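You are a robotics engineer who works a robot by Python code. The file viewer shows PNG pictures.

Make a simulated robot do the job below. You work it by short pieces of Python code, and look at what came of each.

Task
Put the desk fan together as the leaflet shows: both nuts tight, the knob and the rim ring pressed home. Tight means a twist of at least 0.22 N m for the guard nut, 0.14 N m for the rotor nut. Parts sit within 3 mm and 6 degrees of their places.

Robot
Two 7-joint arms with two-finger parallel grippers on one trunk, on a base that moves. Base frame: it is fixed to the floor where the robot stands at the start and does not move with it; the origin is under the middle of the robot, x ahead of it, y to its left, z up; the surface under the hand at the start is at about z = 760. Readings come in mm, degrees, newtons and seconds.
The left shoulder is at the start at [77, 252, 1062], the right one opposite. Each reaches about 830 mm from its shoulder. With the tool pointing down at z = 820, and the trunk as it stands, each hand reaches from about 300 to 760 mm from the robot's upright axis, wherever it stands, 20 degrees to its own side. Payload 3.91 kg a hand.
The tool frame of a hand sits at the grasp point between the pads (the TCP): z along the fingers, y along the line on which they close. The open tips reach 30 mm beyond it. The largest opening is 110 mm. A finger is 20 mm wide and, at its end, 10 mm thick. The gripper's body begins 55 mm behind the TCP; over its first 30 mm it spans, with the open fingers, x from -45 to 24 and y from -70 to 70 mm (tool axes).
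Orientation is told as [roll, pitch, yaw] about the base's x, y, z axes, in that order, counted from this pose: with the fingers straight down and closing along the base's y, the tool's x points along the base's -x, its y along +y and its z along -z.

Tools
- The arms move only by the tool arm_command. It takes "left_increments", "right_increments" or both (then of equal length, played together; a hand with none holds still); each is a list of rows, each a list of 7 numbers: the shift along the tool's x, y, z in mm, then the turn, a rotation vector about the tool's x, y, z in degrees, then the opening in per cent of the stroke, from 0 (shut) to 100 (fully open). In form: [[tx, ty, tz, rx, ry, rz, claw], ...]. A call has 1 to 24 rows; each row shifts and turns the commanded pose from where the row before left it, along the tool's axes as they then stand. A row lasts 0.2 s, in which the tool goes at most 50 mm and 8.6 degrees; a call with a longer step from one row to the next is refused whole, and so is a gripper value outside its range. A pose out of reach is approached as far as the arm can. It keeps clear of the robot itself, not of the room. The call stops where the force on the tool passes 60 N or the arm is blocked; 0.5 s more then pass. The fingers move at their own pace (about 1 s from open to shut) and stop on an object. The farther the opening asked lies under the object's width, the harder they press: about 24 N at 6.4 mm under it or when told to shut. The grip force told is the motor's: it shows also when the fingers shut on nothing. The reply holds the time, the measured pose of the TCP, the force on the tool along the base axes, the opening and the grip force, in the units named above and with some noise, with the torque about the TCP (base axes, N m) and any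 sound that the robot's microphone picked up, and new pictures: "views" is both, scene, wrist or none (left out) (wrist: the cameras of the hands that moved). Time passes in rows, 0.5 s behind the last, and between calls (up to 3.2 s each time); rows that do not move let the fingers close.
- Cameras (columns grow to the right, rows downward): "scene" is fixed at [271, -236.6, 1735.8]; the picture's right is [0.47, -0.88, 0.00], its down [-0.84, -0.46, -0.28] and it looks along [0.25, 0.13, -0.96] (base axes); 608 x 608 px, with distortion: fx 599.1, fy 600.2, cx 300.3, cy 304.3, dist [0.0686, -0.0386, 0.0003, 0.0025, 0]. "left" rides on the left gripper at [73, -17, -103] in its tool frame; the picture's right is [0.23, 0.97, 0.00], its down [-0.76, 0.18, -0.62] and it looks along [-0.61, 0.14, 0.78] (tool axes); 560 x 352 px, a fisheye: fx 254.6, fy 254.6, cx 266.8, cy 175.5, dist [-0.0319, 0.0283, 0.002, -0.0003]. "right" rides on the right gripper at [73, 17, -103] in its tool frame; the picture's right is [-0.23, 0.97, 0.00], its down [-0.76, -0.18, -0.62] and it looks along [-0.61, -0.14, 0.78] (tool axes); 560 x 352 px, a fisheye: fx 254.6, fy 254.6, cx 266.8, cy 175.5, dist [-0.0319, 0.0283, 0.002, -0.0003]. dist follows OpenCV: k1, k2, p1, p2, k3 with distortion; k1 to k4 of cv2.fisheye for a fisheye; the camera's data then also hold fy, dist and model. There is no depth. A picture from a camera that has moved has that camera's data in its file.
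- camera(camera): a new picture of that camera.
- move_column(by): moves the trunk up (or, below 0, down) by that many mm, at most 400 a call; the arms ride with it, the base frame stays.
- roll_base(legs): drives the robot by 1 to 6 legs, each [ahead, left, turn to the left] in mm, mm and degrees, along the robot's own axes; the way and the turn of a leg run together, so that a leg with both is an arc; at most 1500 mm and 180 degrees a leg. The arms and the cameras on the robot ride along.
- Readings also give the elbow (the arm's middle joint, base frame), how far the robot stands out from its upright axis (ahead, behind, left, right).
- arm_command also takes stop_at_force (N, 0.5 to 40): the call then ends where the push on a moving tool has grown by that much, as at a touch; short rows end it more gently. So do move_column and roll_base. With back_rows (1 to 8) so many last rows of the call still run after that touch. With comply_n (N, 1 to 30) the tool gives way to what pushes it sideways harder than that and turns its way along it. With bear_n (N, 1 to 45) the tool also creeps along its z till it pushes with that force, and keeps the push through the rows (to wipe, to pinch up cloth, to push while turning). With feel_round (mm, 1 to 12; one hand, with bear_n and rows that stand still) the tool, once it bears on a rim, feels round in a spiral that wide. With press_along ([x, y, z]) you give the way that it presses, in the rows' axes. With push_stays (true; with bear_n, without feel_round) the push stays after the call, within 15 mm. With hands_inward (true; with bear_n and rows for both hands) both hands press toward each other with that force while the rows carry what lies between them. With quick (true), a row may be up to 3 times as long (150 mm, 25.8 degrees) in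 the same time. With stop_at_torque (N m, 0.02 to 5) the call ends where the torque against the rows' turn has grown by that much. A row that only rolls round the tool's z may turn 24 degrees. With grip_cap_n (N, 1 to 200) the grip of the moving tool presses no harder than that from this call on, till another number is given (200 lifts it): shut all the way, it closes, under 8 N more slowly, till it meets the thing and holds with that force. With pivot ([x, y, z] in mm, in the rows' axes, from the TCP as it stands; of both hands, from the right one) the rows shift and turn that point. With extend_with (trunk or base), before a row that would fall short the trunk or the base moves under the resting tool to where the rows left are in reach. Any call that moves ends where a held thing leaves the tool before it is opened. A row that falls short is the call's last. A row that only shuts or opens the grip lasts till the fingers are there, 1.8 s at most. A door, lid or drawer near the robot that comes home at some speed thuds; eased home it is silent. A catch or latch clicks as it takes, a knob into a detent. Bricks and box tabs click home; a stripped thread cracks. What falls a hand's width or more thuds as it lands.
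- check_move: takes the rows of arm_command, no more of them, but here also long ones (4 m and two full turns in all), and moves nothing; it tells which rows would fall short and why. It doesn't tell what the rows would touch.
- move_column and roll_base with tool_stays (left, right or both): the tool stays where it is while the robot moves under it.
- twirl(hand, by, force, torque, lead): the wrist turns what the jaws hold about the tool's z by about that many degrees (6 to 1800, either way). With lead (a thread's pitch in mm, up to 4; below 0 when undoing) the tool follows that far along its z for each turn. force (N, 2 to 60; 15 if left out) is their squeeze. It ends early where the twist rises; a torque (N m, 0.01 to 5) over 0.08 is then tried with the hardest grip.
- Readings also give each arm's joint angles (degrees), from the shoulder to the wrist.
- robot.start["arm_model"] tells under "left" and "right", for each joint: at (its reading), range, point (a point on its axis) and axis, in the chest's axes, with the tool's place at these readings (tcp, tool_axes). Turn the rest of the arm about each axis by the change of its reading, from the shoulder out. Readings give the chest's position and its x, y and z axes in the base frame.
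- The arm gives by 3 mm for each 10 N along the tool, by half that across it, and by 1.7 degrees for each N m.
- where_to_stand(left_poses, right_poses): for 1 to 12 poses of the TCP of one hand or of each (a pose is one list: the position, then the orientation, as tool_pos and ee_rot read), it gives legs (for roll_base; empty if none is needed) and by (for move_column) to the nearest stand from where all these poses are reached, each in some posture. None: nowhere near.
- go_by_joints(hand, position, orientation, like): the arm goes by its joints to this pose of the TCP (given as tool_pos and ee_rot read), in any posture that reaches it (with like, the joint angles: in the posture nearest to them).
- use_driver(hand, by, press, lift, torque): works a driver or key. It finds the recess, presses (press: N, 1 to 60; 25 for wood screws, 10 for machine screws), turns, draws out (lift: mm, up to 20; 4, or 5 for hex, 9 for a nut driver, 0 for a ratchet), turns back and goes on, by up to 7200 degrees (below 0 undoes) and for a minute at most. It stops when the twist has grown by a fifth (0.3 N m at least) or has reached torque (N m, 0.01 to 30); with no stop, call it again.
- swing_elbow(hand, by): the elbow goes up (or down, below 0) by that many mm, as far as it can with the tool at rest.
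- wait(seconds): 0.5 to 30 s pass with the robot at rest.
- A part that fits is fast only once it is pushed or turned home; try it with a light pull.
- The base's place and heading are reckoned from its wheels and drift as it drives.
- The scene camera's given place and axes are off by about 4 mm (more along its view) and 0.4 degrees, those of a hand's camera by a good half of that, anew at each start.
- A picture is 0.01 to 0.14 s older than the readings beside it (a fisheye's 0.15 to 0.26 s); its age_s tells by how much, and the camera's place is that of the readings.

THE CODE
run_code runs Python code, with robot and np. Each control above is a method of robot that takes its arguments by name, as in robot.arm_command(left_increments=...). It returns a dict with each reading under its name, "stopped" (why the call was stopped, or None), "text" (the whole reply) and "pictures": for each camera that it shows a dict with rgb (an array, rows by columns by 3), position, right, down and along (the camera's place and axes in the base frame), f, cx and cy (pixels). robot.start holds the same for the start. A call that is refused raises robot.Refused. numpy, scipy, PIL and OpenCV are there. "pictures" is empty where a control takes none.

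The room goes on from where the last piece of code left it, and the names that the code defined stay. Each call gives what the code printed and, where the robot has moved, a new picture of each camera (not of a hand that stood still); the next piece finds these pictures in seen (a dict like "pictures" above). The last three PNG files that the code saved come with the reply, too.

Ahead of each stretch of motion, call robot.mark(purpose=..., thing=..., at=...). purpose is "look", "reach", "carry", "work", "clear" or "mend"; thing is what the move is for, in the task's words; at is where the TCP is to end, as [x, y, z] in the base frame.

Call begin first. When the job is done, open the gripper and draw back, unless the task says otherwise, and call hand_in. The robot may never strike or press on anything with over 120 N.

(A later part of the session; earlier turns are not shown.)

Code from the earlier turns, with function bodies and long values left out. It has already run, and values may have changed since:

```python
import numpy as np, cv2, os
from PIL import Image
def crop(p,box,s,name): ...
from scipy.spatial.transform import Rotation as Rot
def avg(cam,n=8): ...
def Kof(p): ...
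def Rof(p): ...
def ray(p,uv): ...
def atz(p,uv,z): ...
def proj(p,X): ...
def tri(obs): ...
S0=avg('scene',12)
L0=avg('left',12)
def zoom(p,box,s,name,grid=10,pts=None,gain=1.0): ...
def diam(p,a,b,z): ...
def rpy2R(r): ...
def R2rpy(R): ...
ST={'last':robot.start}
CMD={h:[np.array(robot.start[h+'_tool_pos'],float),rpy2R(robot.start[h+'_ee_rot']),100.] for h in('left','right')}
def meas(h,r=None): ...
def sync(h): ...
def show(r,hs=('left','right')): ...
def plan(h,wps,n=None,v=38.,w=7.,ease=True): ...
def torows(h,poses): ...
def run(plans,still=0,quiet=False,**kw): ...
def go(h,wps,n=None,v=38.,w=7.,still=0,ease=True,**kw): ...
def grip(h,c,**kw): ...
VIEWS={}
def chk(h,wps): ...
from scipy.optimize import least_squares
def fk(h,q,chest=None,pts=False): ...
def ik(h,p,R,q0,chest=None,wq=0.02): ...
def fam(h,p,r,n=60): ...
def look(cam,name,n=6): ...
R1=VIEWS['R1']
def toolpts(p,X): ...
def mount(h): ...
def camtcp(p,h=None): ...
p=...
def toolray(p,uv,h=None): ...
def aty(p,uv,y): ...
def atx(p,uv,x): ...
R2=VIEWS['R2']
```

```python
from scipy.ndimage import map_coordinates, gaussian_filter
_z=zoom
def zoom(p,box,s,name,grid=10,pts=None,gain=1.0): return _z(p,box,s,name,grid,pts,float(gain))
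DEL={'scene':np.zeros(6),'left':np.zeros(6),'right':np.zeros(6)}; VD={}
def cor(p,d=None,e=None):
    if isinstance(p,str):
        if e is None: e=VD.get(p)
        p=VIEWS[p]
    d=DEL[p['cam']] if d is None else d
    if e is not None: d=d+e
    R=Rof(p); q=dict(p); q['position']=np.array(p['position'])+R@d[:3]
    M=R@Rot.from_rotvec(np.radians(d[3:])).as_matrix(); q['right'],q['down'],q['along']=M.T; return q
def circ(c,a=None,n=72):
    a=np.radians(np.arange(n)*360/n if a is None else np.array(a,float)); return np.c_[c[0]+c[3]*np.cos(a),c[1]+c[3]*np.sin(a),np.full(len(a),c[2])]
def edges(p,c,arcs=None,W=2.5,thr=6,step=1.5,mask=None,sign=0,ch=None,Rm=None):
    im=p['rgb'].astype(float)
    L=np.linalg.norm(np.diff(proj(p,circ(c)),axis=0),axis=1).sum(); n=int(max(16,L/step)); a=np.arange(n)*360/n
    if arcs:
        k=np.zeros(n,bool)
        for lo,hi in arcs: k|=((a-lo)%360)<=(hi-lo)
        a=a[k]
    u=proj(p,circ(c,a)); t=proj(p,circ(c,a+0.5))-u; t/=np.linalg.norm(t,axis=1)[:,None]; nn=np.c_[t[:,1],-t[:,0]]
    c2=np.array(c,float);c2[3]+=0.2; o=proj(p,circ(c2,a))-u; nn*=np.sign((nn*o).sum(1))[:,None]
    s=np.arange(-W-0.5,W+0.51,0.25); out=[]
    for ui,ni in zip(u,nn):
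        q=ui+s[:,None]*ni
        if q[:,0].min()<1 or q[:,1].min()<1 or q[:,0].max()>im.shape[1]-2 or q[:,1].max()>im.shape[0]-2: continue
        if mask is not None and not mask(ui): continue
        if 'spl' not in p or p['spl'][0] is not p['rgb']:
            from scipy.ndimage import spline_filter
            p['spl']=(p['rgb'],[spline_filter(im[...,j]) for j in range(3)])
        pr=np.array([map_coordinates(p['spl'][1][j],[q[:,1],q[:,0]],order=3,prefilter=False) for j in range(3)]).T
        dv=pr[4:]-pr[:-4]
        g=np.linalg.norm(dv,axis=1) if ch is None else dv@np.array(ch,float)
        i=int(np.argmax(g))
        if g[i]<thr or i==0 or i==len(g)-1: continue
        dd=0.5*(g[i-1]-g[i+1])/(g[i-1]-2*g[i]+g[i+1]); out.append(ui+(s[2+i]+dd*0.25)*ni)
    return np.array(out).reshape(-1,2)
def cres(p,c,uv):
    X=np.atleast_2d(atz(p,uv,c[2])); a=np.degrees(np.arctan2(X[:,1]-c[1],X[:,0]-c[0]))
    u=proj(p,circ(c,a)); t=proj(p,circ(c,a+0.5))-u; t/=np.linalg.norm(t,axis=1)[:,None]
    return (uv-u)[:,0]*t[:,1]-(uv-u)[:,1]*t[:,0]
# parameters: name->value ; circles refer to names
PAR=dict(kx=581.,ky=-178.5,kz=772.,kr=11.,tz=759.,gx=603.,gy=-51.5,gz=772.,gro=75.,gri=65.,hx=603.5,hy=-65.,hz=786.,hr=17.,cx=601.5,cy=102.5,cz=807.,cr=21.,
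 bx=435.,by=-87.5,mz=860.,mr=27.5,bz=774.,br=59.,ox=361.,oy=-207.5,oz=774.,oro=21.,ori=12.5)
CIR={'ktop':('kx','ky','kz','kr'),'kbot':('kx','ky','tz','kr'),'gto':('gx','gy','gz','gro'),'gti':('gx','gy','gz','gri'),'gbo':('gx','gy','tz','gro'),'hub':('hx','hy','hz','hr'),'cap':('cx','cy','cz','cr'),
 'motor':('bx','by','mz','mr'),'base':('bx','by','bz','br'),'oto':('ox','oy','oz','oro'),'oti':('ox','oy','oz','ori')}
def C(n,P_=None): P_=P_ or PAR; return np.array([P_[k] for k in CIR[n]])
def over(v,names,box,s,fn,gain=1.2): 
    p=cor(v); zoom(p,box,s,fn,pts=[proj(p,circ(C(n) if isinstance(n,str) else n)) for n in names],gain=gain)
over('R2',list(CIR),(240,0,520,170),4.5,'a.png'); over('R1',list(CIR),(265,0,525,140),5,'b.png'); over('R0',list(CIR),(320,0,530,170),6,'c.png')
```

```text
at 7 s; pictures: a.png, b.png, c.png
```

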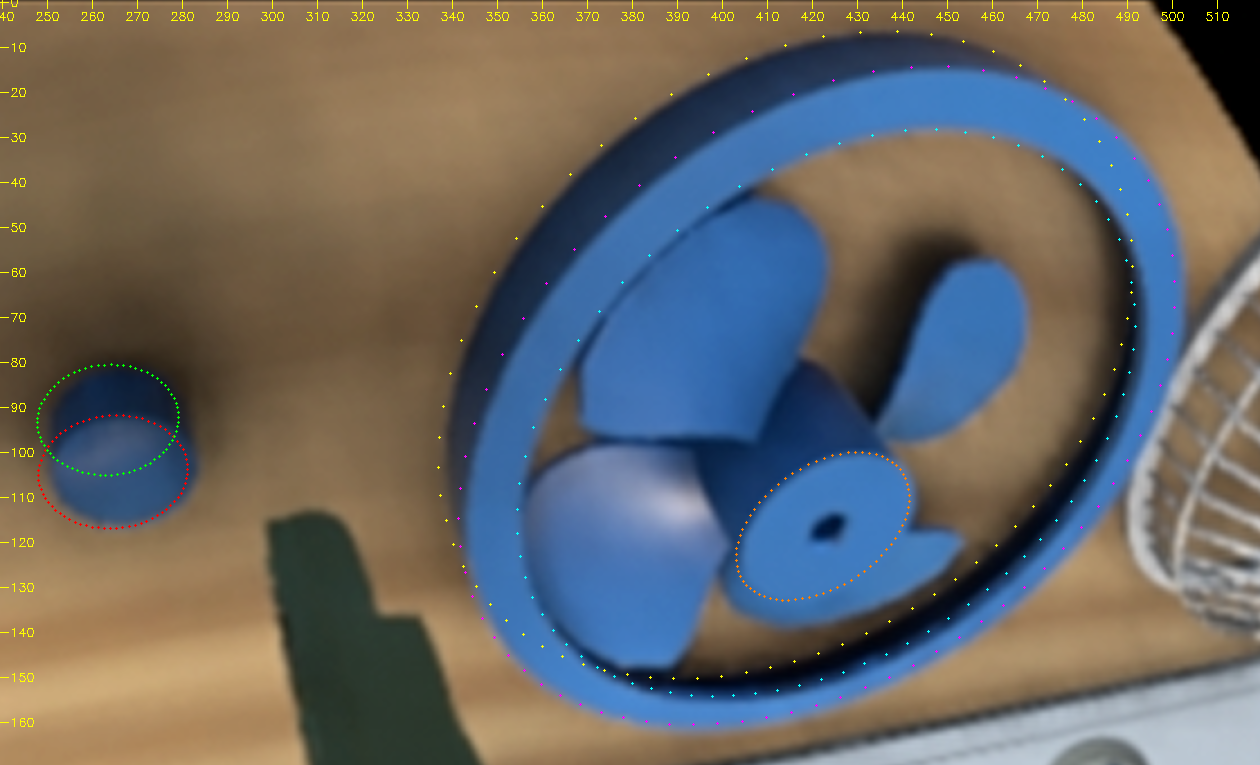

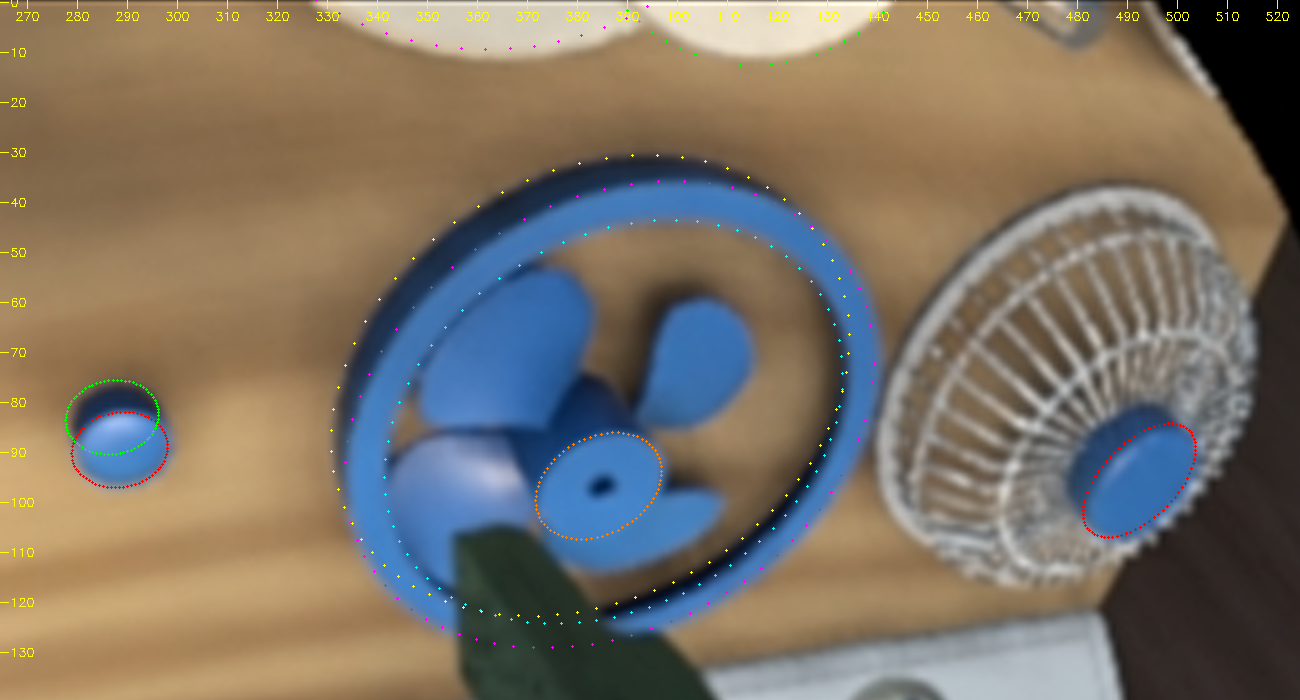

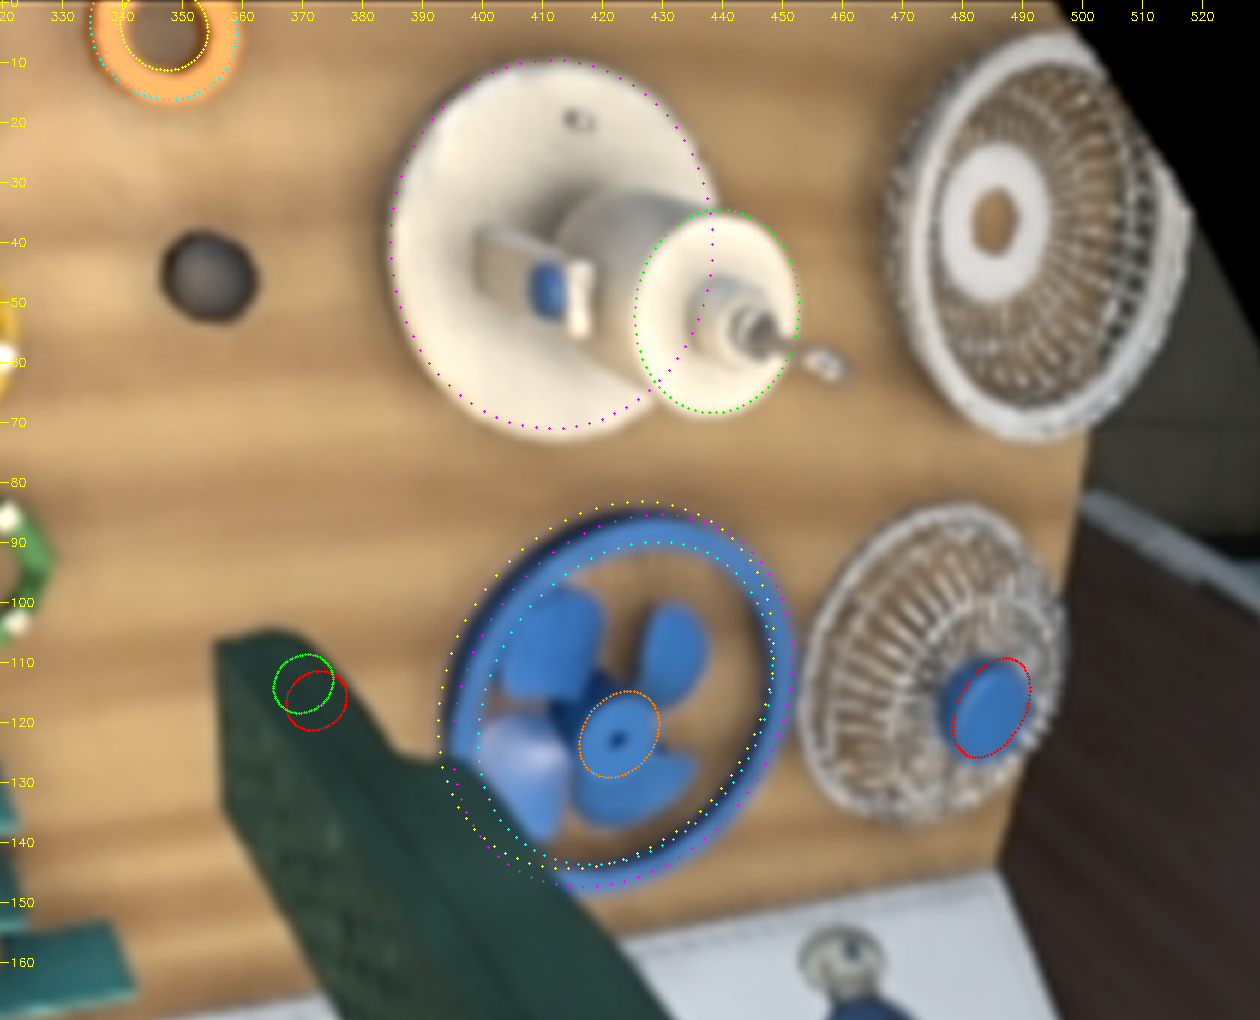

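```python
SPEC=[('S0','ktop',[(-70,110)]),('S0','kbot',[(150,230)]),('S0','gto',None),('S0','gti',[(-60,200)]),('S0','hub',[(120,300)]),('S0','cap',[(-60,150)]),('S0','motor',[(170,440)]),('S0','base',[(-90,40)]),('S0','oto',None),('S0','oti',None),
('R0','gto',[(0,260)]),('R0','gti',[(0,200)]),('R0','hub',[(130,290)]),('R0','motor',None),('R0','base',[(-60,10)]),('R0','oto',[(-70,80)]),('R0','cap',[(-20,140)]),
('R1','ktop',None),('R1','kbot',[(120,240)]),('R1','gto',[(5,295)]),('R1','gti',[(10,200)]),('R1','gbo',[(170,270)]),('R1','hub',[(120,300)]),('R1','cap',[(-20,140)]),('R1','motor',[(-50,50)]),
('R2','ktop',None),('R2','kbot',[(120,240)]),('R2','gto',None),('R2','gti',[(-40,200)]),('R2','gbo',[(170,270)]),('R2','hub',[(120,300)]),
('L0','ktop',[(-140,20)]),('L0','gto',[(25,330)]),('L0','gti',[(30,250)]),('L0','hub',[(60,230)]),('L0','cap',[(-90,90)])]
PTS={'hole':[('S0',(304.4,251.7)),('R0',(422.6,123)),('L0',(160,79.8)),('R1',(384.8,96.6)),('R2',(423.7,117))],
     'pin':[('S0',(253.2,366.7)),('R0',(417.2,19.6))]}
PX={k:tri([(VIEWS[v],uv) for v,uv in o])[0] for k,o in PTS.items()}
FING=[('R2',(299,115.5),(1,21.1)),('R2',(225.5,131),(1,-21.1)),('R2',(234,156),(-1,-21.1)),('R1',(355.2,106.2),(1,55)),('R1',(175.5,143),(1,-55)),('R1',(356.3,134.5),(-1,55)),('R1',(186.7,165.5),(-1,-55)),
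      ('L0',(176,105.5),(1,-55)),('L0',(176,133),(-1,-55)),('L0',(354.7,140.6),(1,55)),('L0',(342.7,165),(-1,55))]
PAR.update(fw=10.,fz=30.)
PRI={'fw':(10,0.7),'fz':(30,1.0),'tz':(760,3)}
def ba(iters=2,W=2.5,verbose=True,sv=(0.25,0.04)):
    global PAR,PX,VD
    for it in range(iters):
        E=[(v,n,edges(cor(v),C(n),a,W=W if it==0 else 1.5)) for v,n,a in SPEC]; E=[e for e in E if len(e[2])>2]
        pk=list(PAR); xk=list(PX); vs=sorted({v for v,_,_ in E}|{v for o in PTS.values() for v,_ in o}); vs=[v for v in vs if VIEWS[v]['cam']!='scene']; cams=list(DEL)
        x0=np.r_[[PAR[k] for k in pk],np.ravel([PX[k] for k in xk]),np.ravel([DEL[c] for c in cams]),np.ravel([VD.get(v,np.zeros(6)) for v in vs])]
        def un(x):
            i=len(pk);P_=dict(zip(pk,x[:i])); X=dict(zip(xk,x[i:i+3*len(xk)].reshape(-1,3))); i+=3*len(xk); D=dict(zip(cams,x[i:i+18].reshape(3,6))); V=dict(zip(vs,x[i+18:].reshape(-1,6))); return P_,X,D,V
        def f(x,parts=False):
            P_,X,D,V=un(x); cv={}
            def g(v):
                if v not in cv: cv[v]=cor(VIEWS[v],D[VIEWS[v]['cam']],V.get(v))
                return cv[v]
            rs=[cres(g(v),C(n,P_),uv) for v,n,uv in E]
            if parts: return rs
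            out=[np.sign(r)*np.sqrt(2*(np.sqrt(1+(r/0.3)**2)-1))*min(1,np.sqrt(10/len(r))) for r in rs]
            for k,o in PTS.items():
                for v,uv in o: out.append((proj(g(v),X[k])[0]-uv)/0.4)
            for v,uv,(sx,y) in FING:
                a,b=camtcp(VIEWS[v]); q=cor(VIEWS[v],D[VIEWS[v]['cam']]); out.append((proj(q,a+b@np.array([sx*P_['fw'],y,P_['fz']]))[0]-uv)/1.0)
            for c in cams:
                s=(2.5,0.25) if c=='scene' else (1.4,0.15); out.append(D[c]/np.repeat(s,3)/np.array([1,1,2 if c=='scene' else 1,1,1,1]))
            for v in vs: out.append(V[v]/np.repeat(sv,3))
            out.append([(P_[k]-m)/s for k,(m,s) in PRI.items()]); out.append((x-x0)[:len(pk)]/30)
            return np.concatenate(out)
        s=least_squares(f,x0,max_nfev=12); PAR,PX,D,V=un(s.x); DEL.update(D); VD.update(V)
    sd=np.sqrt(np.diag(np.linalg.pinv(s.jac.T@s.jac)))
    if verbose:
        print('cost',s.cost); print({k:(round(float(v),1),round(float(e),1)) for (k,v),e in zip(PAR.items(),sd)}); print(PX); print(DEL); print({k:v for k,v in VD.items()})
        print([(v,n,len(r),round(float(np.median(r)),2),round(float(np.std(r)),2)) for (v,n,_),r in zip(E,f(s.x,True))])
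import time; t=time.time(); ba(3,W=3); print(time.time()-t)
over('R2',list(CIR),(240,0,520,170),4.5,'a.png')
```

```text
cost 102.42302290766975
{'kx': (581.7, 0.6), 'ky': (-176.3, 0.3), 'kz': (770.7, 0.8), 'kr': (10.7, 0.1), 'tz': (758.9, 0.8), 'gx': (602.3, 0.6), 'gy': (-50.2, 0.3), 'gz': (772.1, 0.8), 'gro': (74.9, 0.1), 'gri': (65.2, 0.1), 'hx': (604.2, 0.6), 'hy': (-63.0, 0.4), 'hz': (784.0, 0.8), 'hr': (17.1, 0.1), 'cx': (599.6, 0.7), 'cy': (103.9, 0.5), 'cz': (811.0, 0.9), 'cr': (20.1, 0.2), 'bx': (433.8, 0.5), 'by': (-88.0, 0.6), 'mz': (860.6, 1.1), 'mr': (26.9, 0.1), 'bz': (778.8, 1.6), 'br': (59.9, 0.3), 'ox': (361.4, 0.6), 'oy': (-206.5, 0.6), 'oz': (776.3, 2.1), 'oro': (20.4, 0.2), 'ori': (12.3, 0.2), 'fw': (9.4, 0.2), 'fz': (29.0, 0.7)}
{'hole': array([603.86, -63.13, 783.84]), 'pin': array([390.98, -85.97, 791.01])}
{'scene': array([ 1.52, -1.42,  4.57, -0.04, -0.15, -0.17]), 'left': array([ 0.25, -0.23,  0.1 , -0.17,  0.24,  0.02]), 'right': array([ 0.63, -0.85,  1.37,  0.05,  0.18, -0.23])}
{'L0': array([ 0.12,  0.09,  0.04, -0.02,  0.03, -0.  ]), 'R0': array([ 0.13, -0.12, -0.1 ,  0.03,  0.03, -0.  ]), 'R1': array([ 0.05, -0.03,  0.19, -0.02, -0.02,  0.02]), 'R2': array([-0.34,  0.08, -0.11, -0.01, -0.01, -0.04])}
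[('S0', 'ktop', 12, -0.08, 0.12), ('S0', 'gto', 175, 0.02, 0.14), ('S0', 'gti', 109, -0.12, 0.22), ('S0', 'hub', 20, -0.04, 0.12), ('S0', 'cap', 25, -0.1, 0.59), ('S0', 'motor', 55, 0.11, 0.24), ('S0', 'base', 54, 0.08, 0.3), ('S0', 'oto', 54, -0.07, 0.18), ('S0', 'oti', 32, 0.01, 0.14), ('R0', 'gto', 83, -0.16, 0.14), ('R0', 'gti', 59, -0.05, 0.1), ('R0', 'hub', 11, -0.04, 0.1), ('R0', 'motor', 61, -0.11, 0.17), ('R0', 'base', 24, -0.08, 0.09), ('R0', 'oto', 20, 0.09, 0.11), ('R0', 'cap', 11, 0.16, 0.64), ('R1', 'ktop', 34, -0.03, 0.16), ('R1', 'kbot', 12, 0.17, 0.12), ('R1', 'gto', 158, -0.1, 0.23), ('R1', 'gti', 94, 0.09, 0.34), ('R1', 'gbo', 56, 0.05, 0.09), ('R1', 'hub', 24, 0.04, 0.14), ('R1', 'cap', 18, -0.21, 0.61), ('R1', 'motor', 37, -0.02, 0.13), ('R2', 'ktop', 57, 0.04, 0.27), ('R2', 'kbot', 19, -0.17, 0.3), ('R2', 'gto', 310, 0.06, 0.24), ('R2', 'gti', 182, -0.05, 0.2), ('R2', 'gbo', 86, 0.03, 0.14), ('R2', 'hub', 37, -0.02, 0.14), ('L0', 'ktop', 9, 0.1, 0.09), ('L0', 'gto', 131, -0.03, 0.13), ('L0', 'gti', 73, 0.11, 0.12), ('L0', 'hub', 17, -0.04, 0.16), ('L0', 'cap', 22, 0.06, 0.31)]
84.53605532646179
at 7 s; pictures: a.png
```

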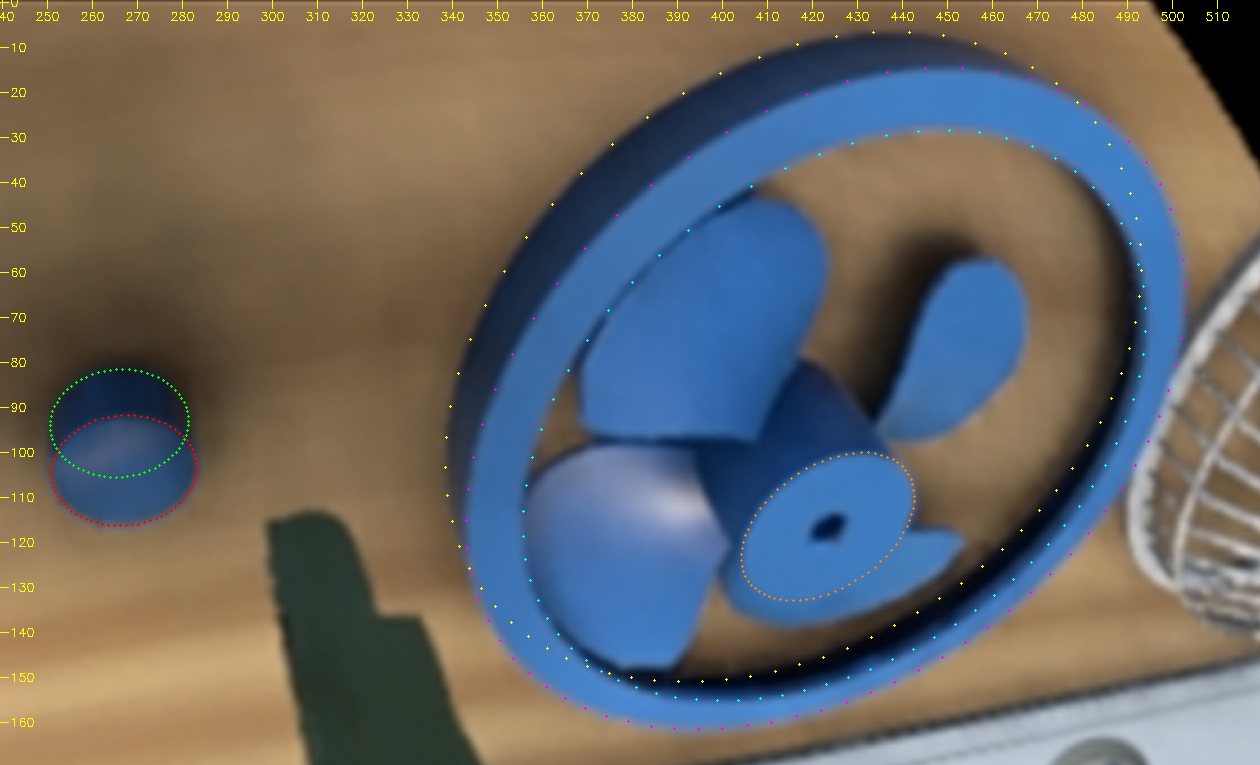

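```python
def now(h):
    return camtcp(robot.camera(camera=h)['pictures'][h],h)
def sync(h):
    CMD[h][0],CMD[h][1]=now(h)
def pn(h):
    a,b=now(h); print('  now',h,a,R2rpy(b),'| cmd',CMD[h][0],R2rpy(CMD[h][1]))
sync('right')
robot.mark(purpose='reach',thing='knob',at=[574.4,-176.3,792.5])
r=go('right',[((574.4,-176.3,808),(0,-18,0),32),((574.4,-176.3,792.5),None,30)],n=5); pn('right')
p=look('right','R3'); over('R3',['ktop','kbot'],(190,70,350,200),7,'a.png',gain=1.6)
```

```text
t 8.4 stopped: None
  right [ 574.1 -178.   793. ] [  0.3 -18.3  -0.1] F [ 0.5 -0.4 -0.1] T [-0.03, 0.02, 0.0] w 33.8 g 0.1 q [114.  39. -95. 101.  65. -74.  67.]
  > right joints allow a turn about the tool's z of: [110.0, -240.0]
  now right [ 574.89 -176.44  793.56] [  0.18 -18.18  -0.04] | cmd [ 574.4 -176.3  792.5] [  0. -18.   0.]
at 8 s; pictures: scene, right, a.png
```

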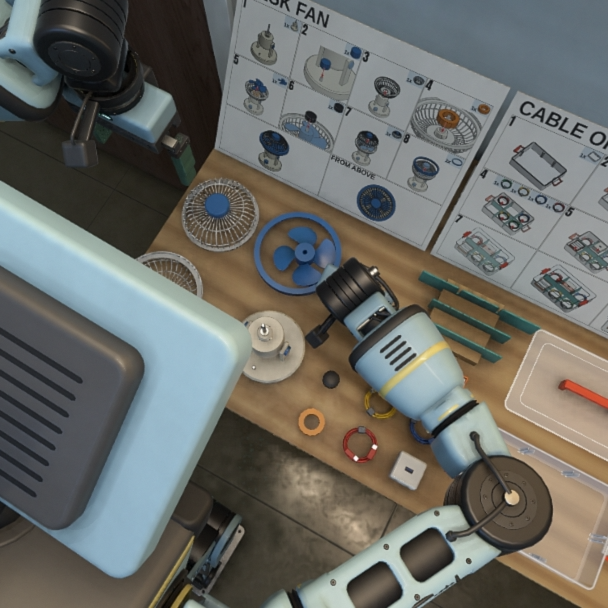

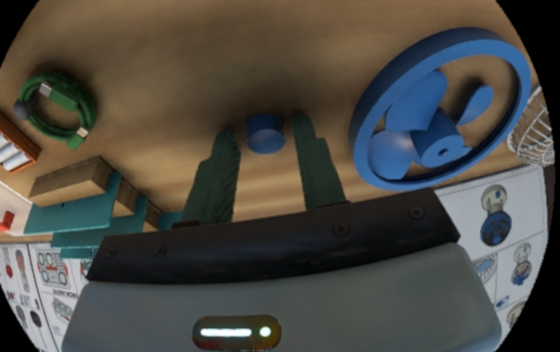

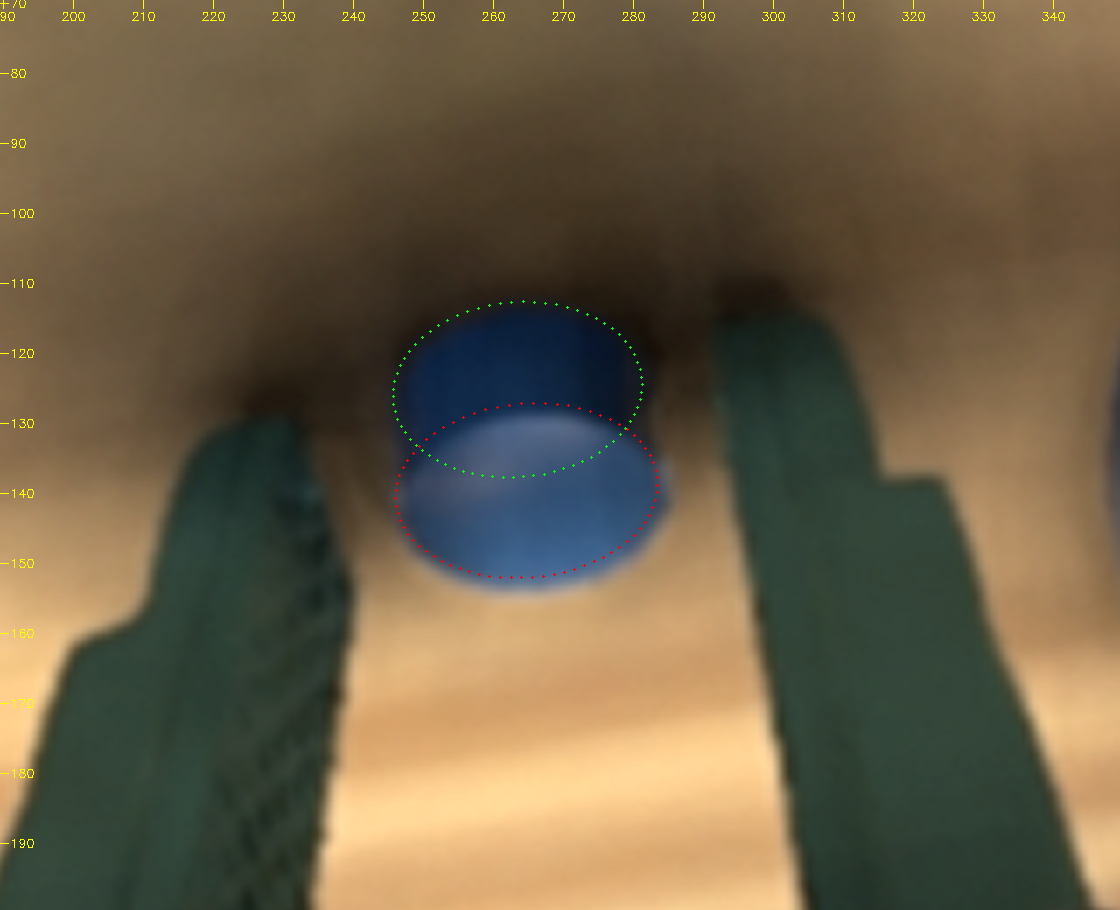

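```python
r=grip('right',0); pn('right')
p=look('right','R4'); over('R4',['ktop','kbot'],(190,70,350,200),7,'a.png',gain=1.6)
```

```text
t 9.0 stopped: None
  right [ 574.  -178.   793.2] [  0.3 -18.3  -0.1] F [-1.2  0.3 -0.7] T [0.01, 0.01, -0.02] w 21.1 g 23.9 q [114.  39. -95. 101.  65. -74.  67.]
  > right joints allow a turn about the tool's z of: [110.0, -240.0]
  now right [ 574.81 -176.33  793.68] [  0.19 -18.19  -0.04] | cmd [ 574.4 -176.3  792.5] [  0. -18.   0.]
at 9 s; pictures: scene, right, a.png
```

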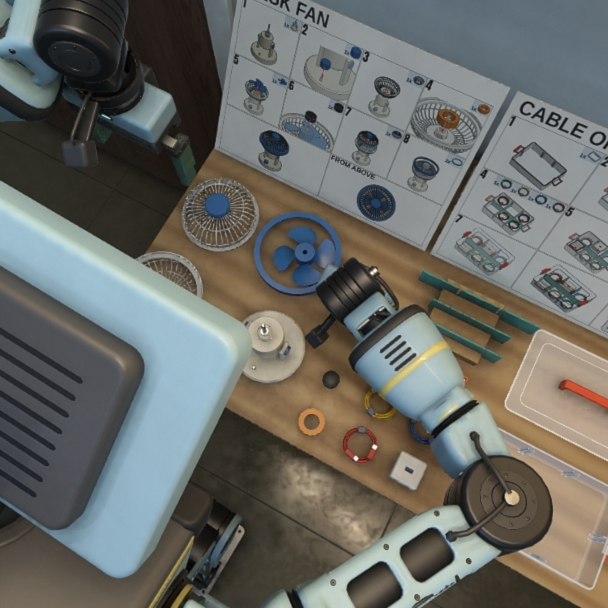

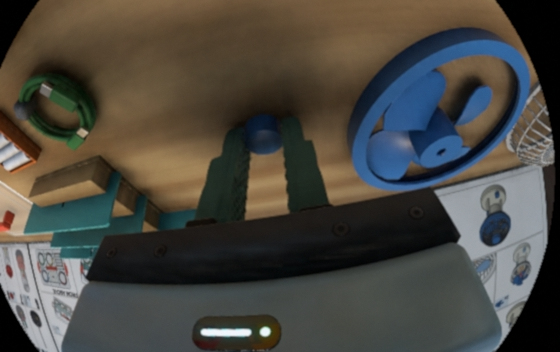

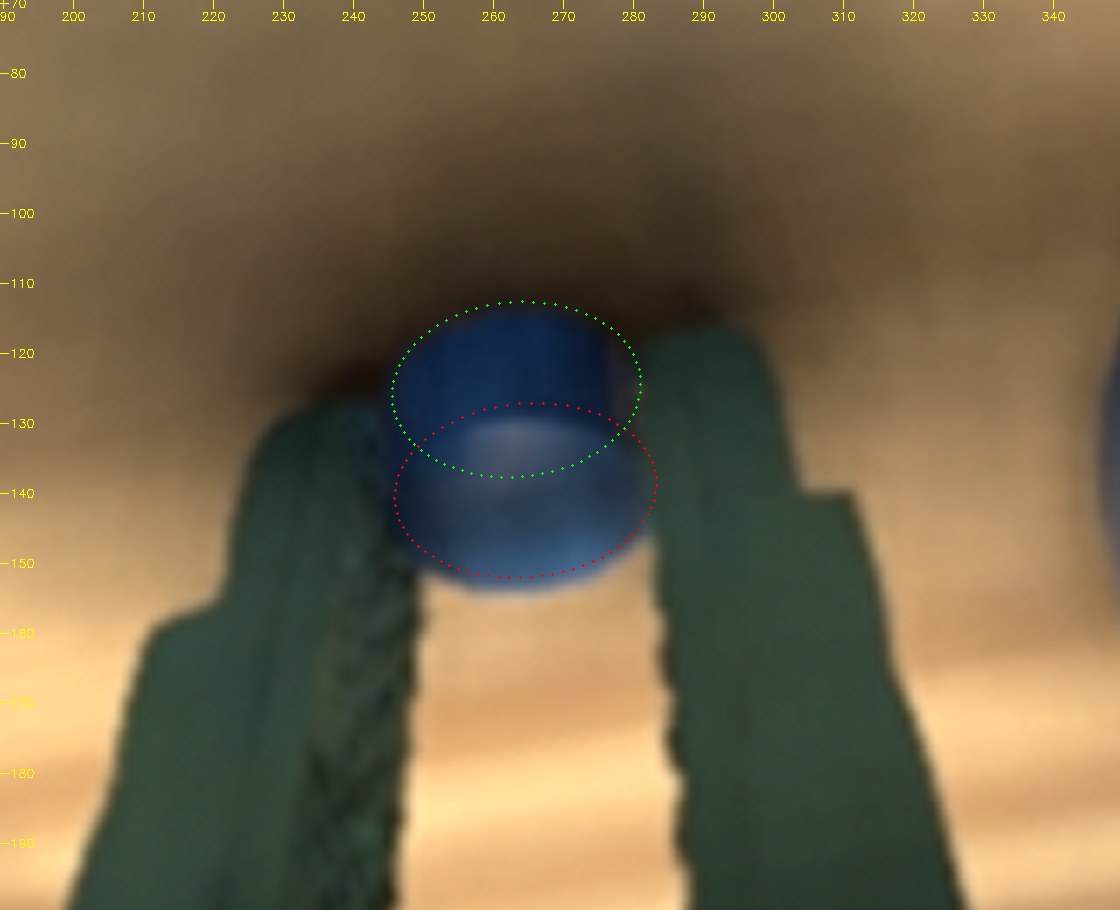

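```python
a,b=now('right'); KN=dict(R=b.copy(),o=b.T@(np.array([582.6,-176.3,758.9])-a)); print(KN['o'])
robot.mark(purpose='carry',thing='knob',at=[383.3,-86,813])
sync('right')
r=go('right',[((566,-178,828),None,None),((480,-188,858),None,None),((392,-165,860),None,None),((381,-86,850),None,None)]); pn('right')
p=look('right','R5'); over('R5',['motor','base'],(150,20,400,230),5,'a.png',gain=1.1)
```

```text
[ 3.45 -0.08 35.47]
t 11.4 stopped: None
  right [381.1 -87.8 848. ] [  0.2 -18.3  -0.2] F [ 0.4 -0.5  0.1] T [-0.01, 0.03, -0.03] w 21.1 g 23.8 q [119.  30. -94. 136.  66. -94. 106.]
  > right joints allow a turn about the tool's z of: [70.0, -290.0]
  now right [381.68 -84.81 848.28] [  0.13 -18.18  -0.08] | cmd [381. -86. 850.] [  0.19 -18.19  -0.04]
at 11 s; pictures: scene, right, a.png
```

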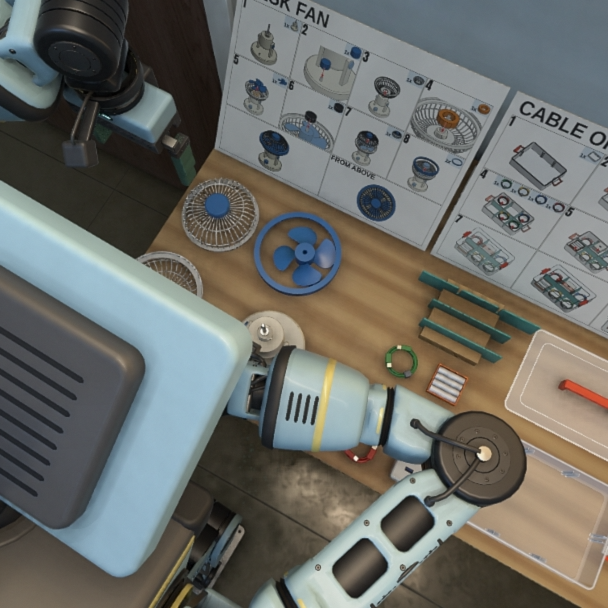

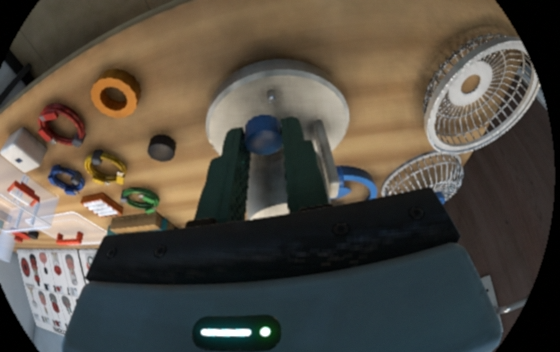

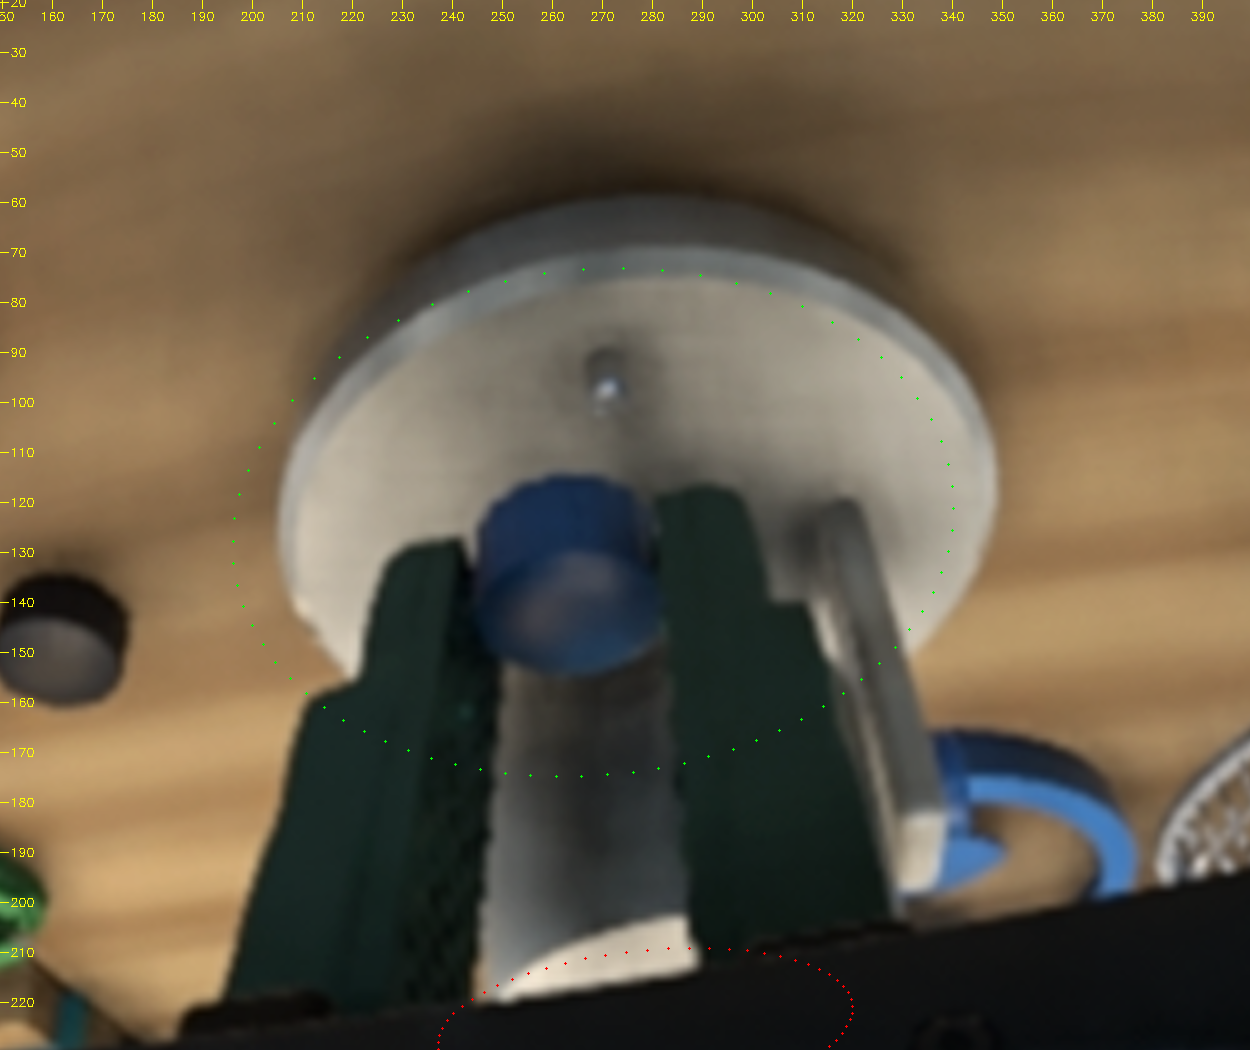

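```python
p5=VIEWS['R5']; print(p5['age_s'])
p=look('right','R5b'); print(p['age_s']); pn('right')
over('R5b',['motor','base','oto','oti','gto'],(80,20,400,230),4,'a.png',gain=1.1)
s=look('scene','S1')
a=zoom(S0,(230,295,320,365),7,'x.png'); b=zoom(s,(230,295,320,365),7,'x.png'); Image.fromarray(np.hstack([a,b])).save('b.png')
```

```text
0.222
0.222
  now right [381.68 -84.81 848.28] [  0.13 -18.18  -0.08] | cmd [381. -86. 850.] [  0.19 -18.19  -0.04]
at 11 s; pictures: a.png, x.png, b.png
```

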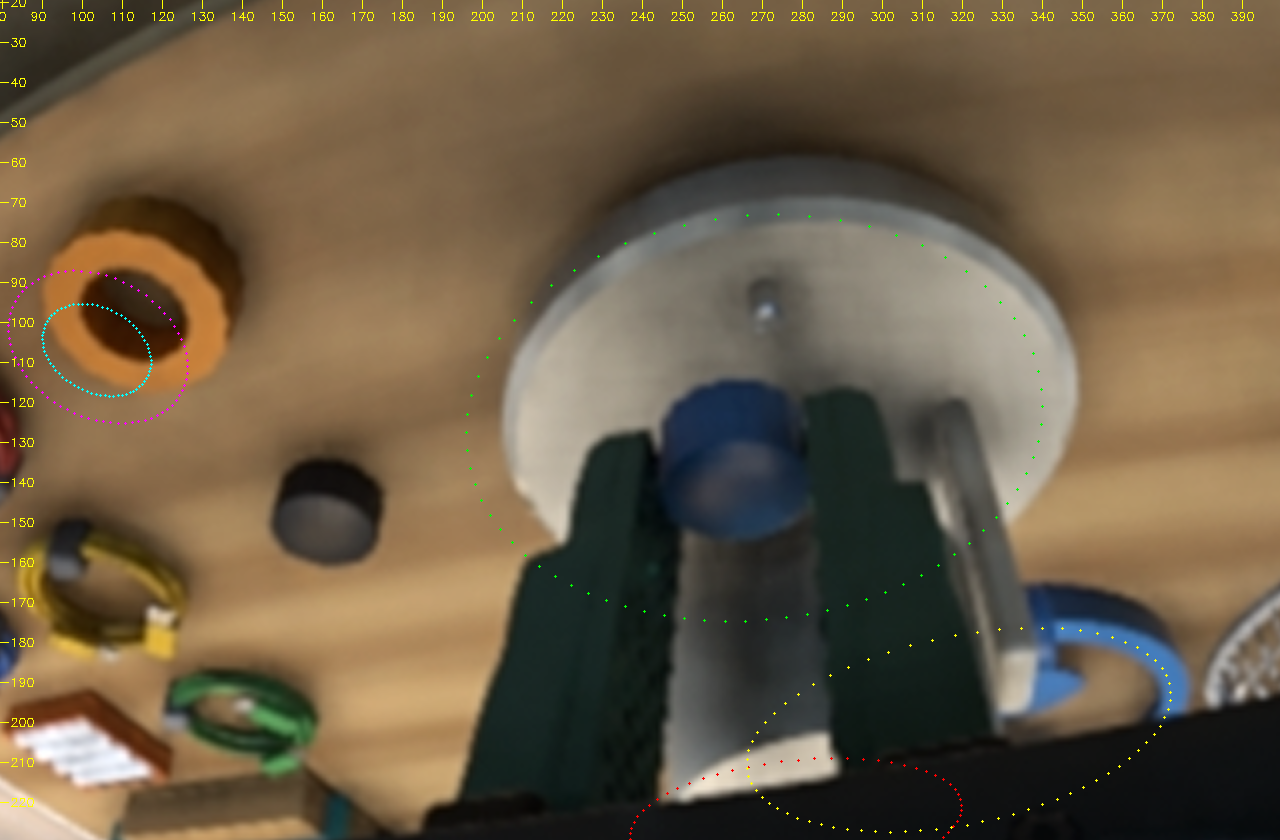

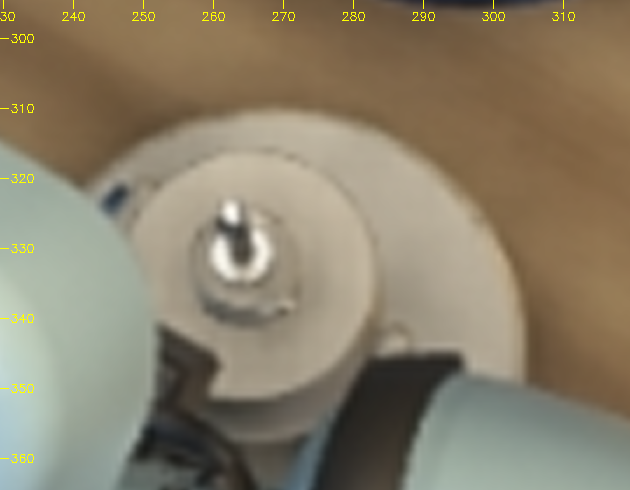

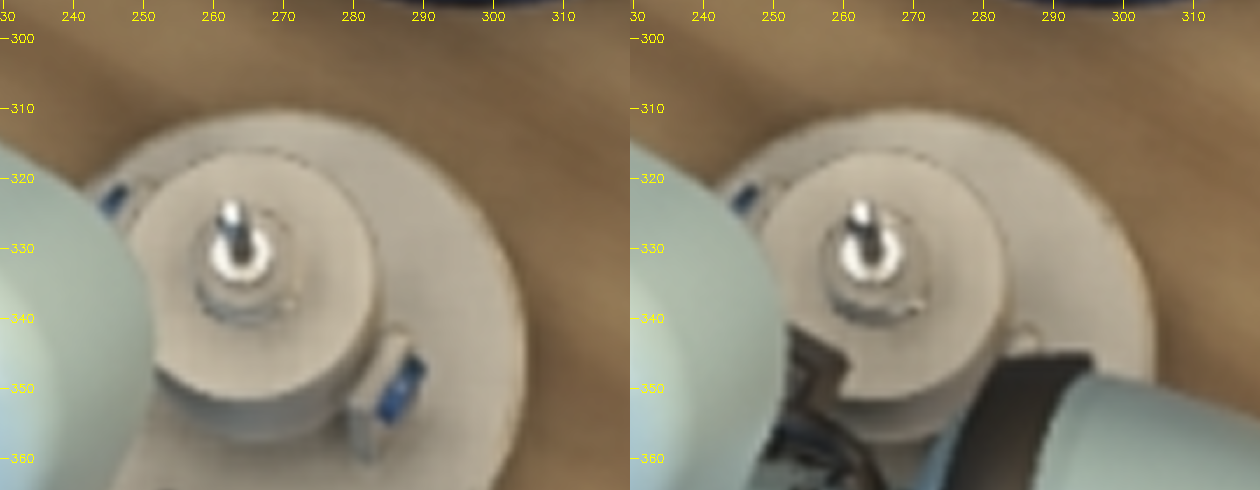

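```python
r=robot.wait(seconds=0.5); show(r,('right',)); pn('right')
p=look('right','R5',8)
over('R5',['motor','base','oto','oti','gto'],(70,40,400,230),4,'a.png',gain=1.1)
zoom(cor('R5'),(235,80,295,160),14,'b.png',grid=5,gain=1.5,pts=proj(cor('R5'),PX['pin']))
zoom(p,(410,25,550,200),6,'c.png',gain=1.1)
```

```text
t 11.9 stopped: None
  right [381.  -88.1 848. ] [  0.3 -18.3  -0.1] F [ 0.2 -0.9  0.4] T [0.03, 0.02, -0.01] w 21.1 g 24.0 q [119.  30. -94. 136.  66. -93. 106.]
  now right [381.04 -86.45 848.56] [  0.14 -18.06   0.  ] | cmd [381. -86. 850.] [  0.19 -18.19  -0.04]
at 12 s; pictures: scene, a.png, b.png, c.png
```

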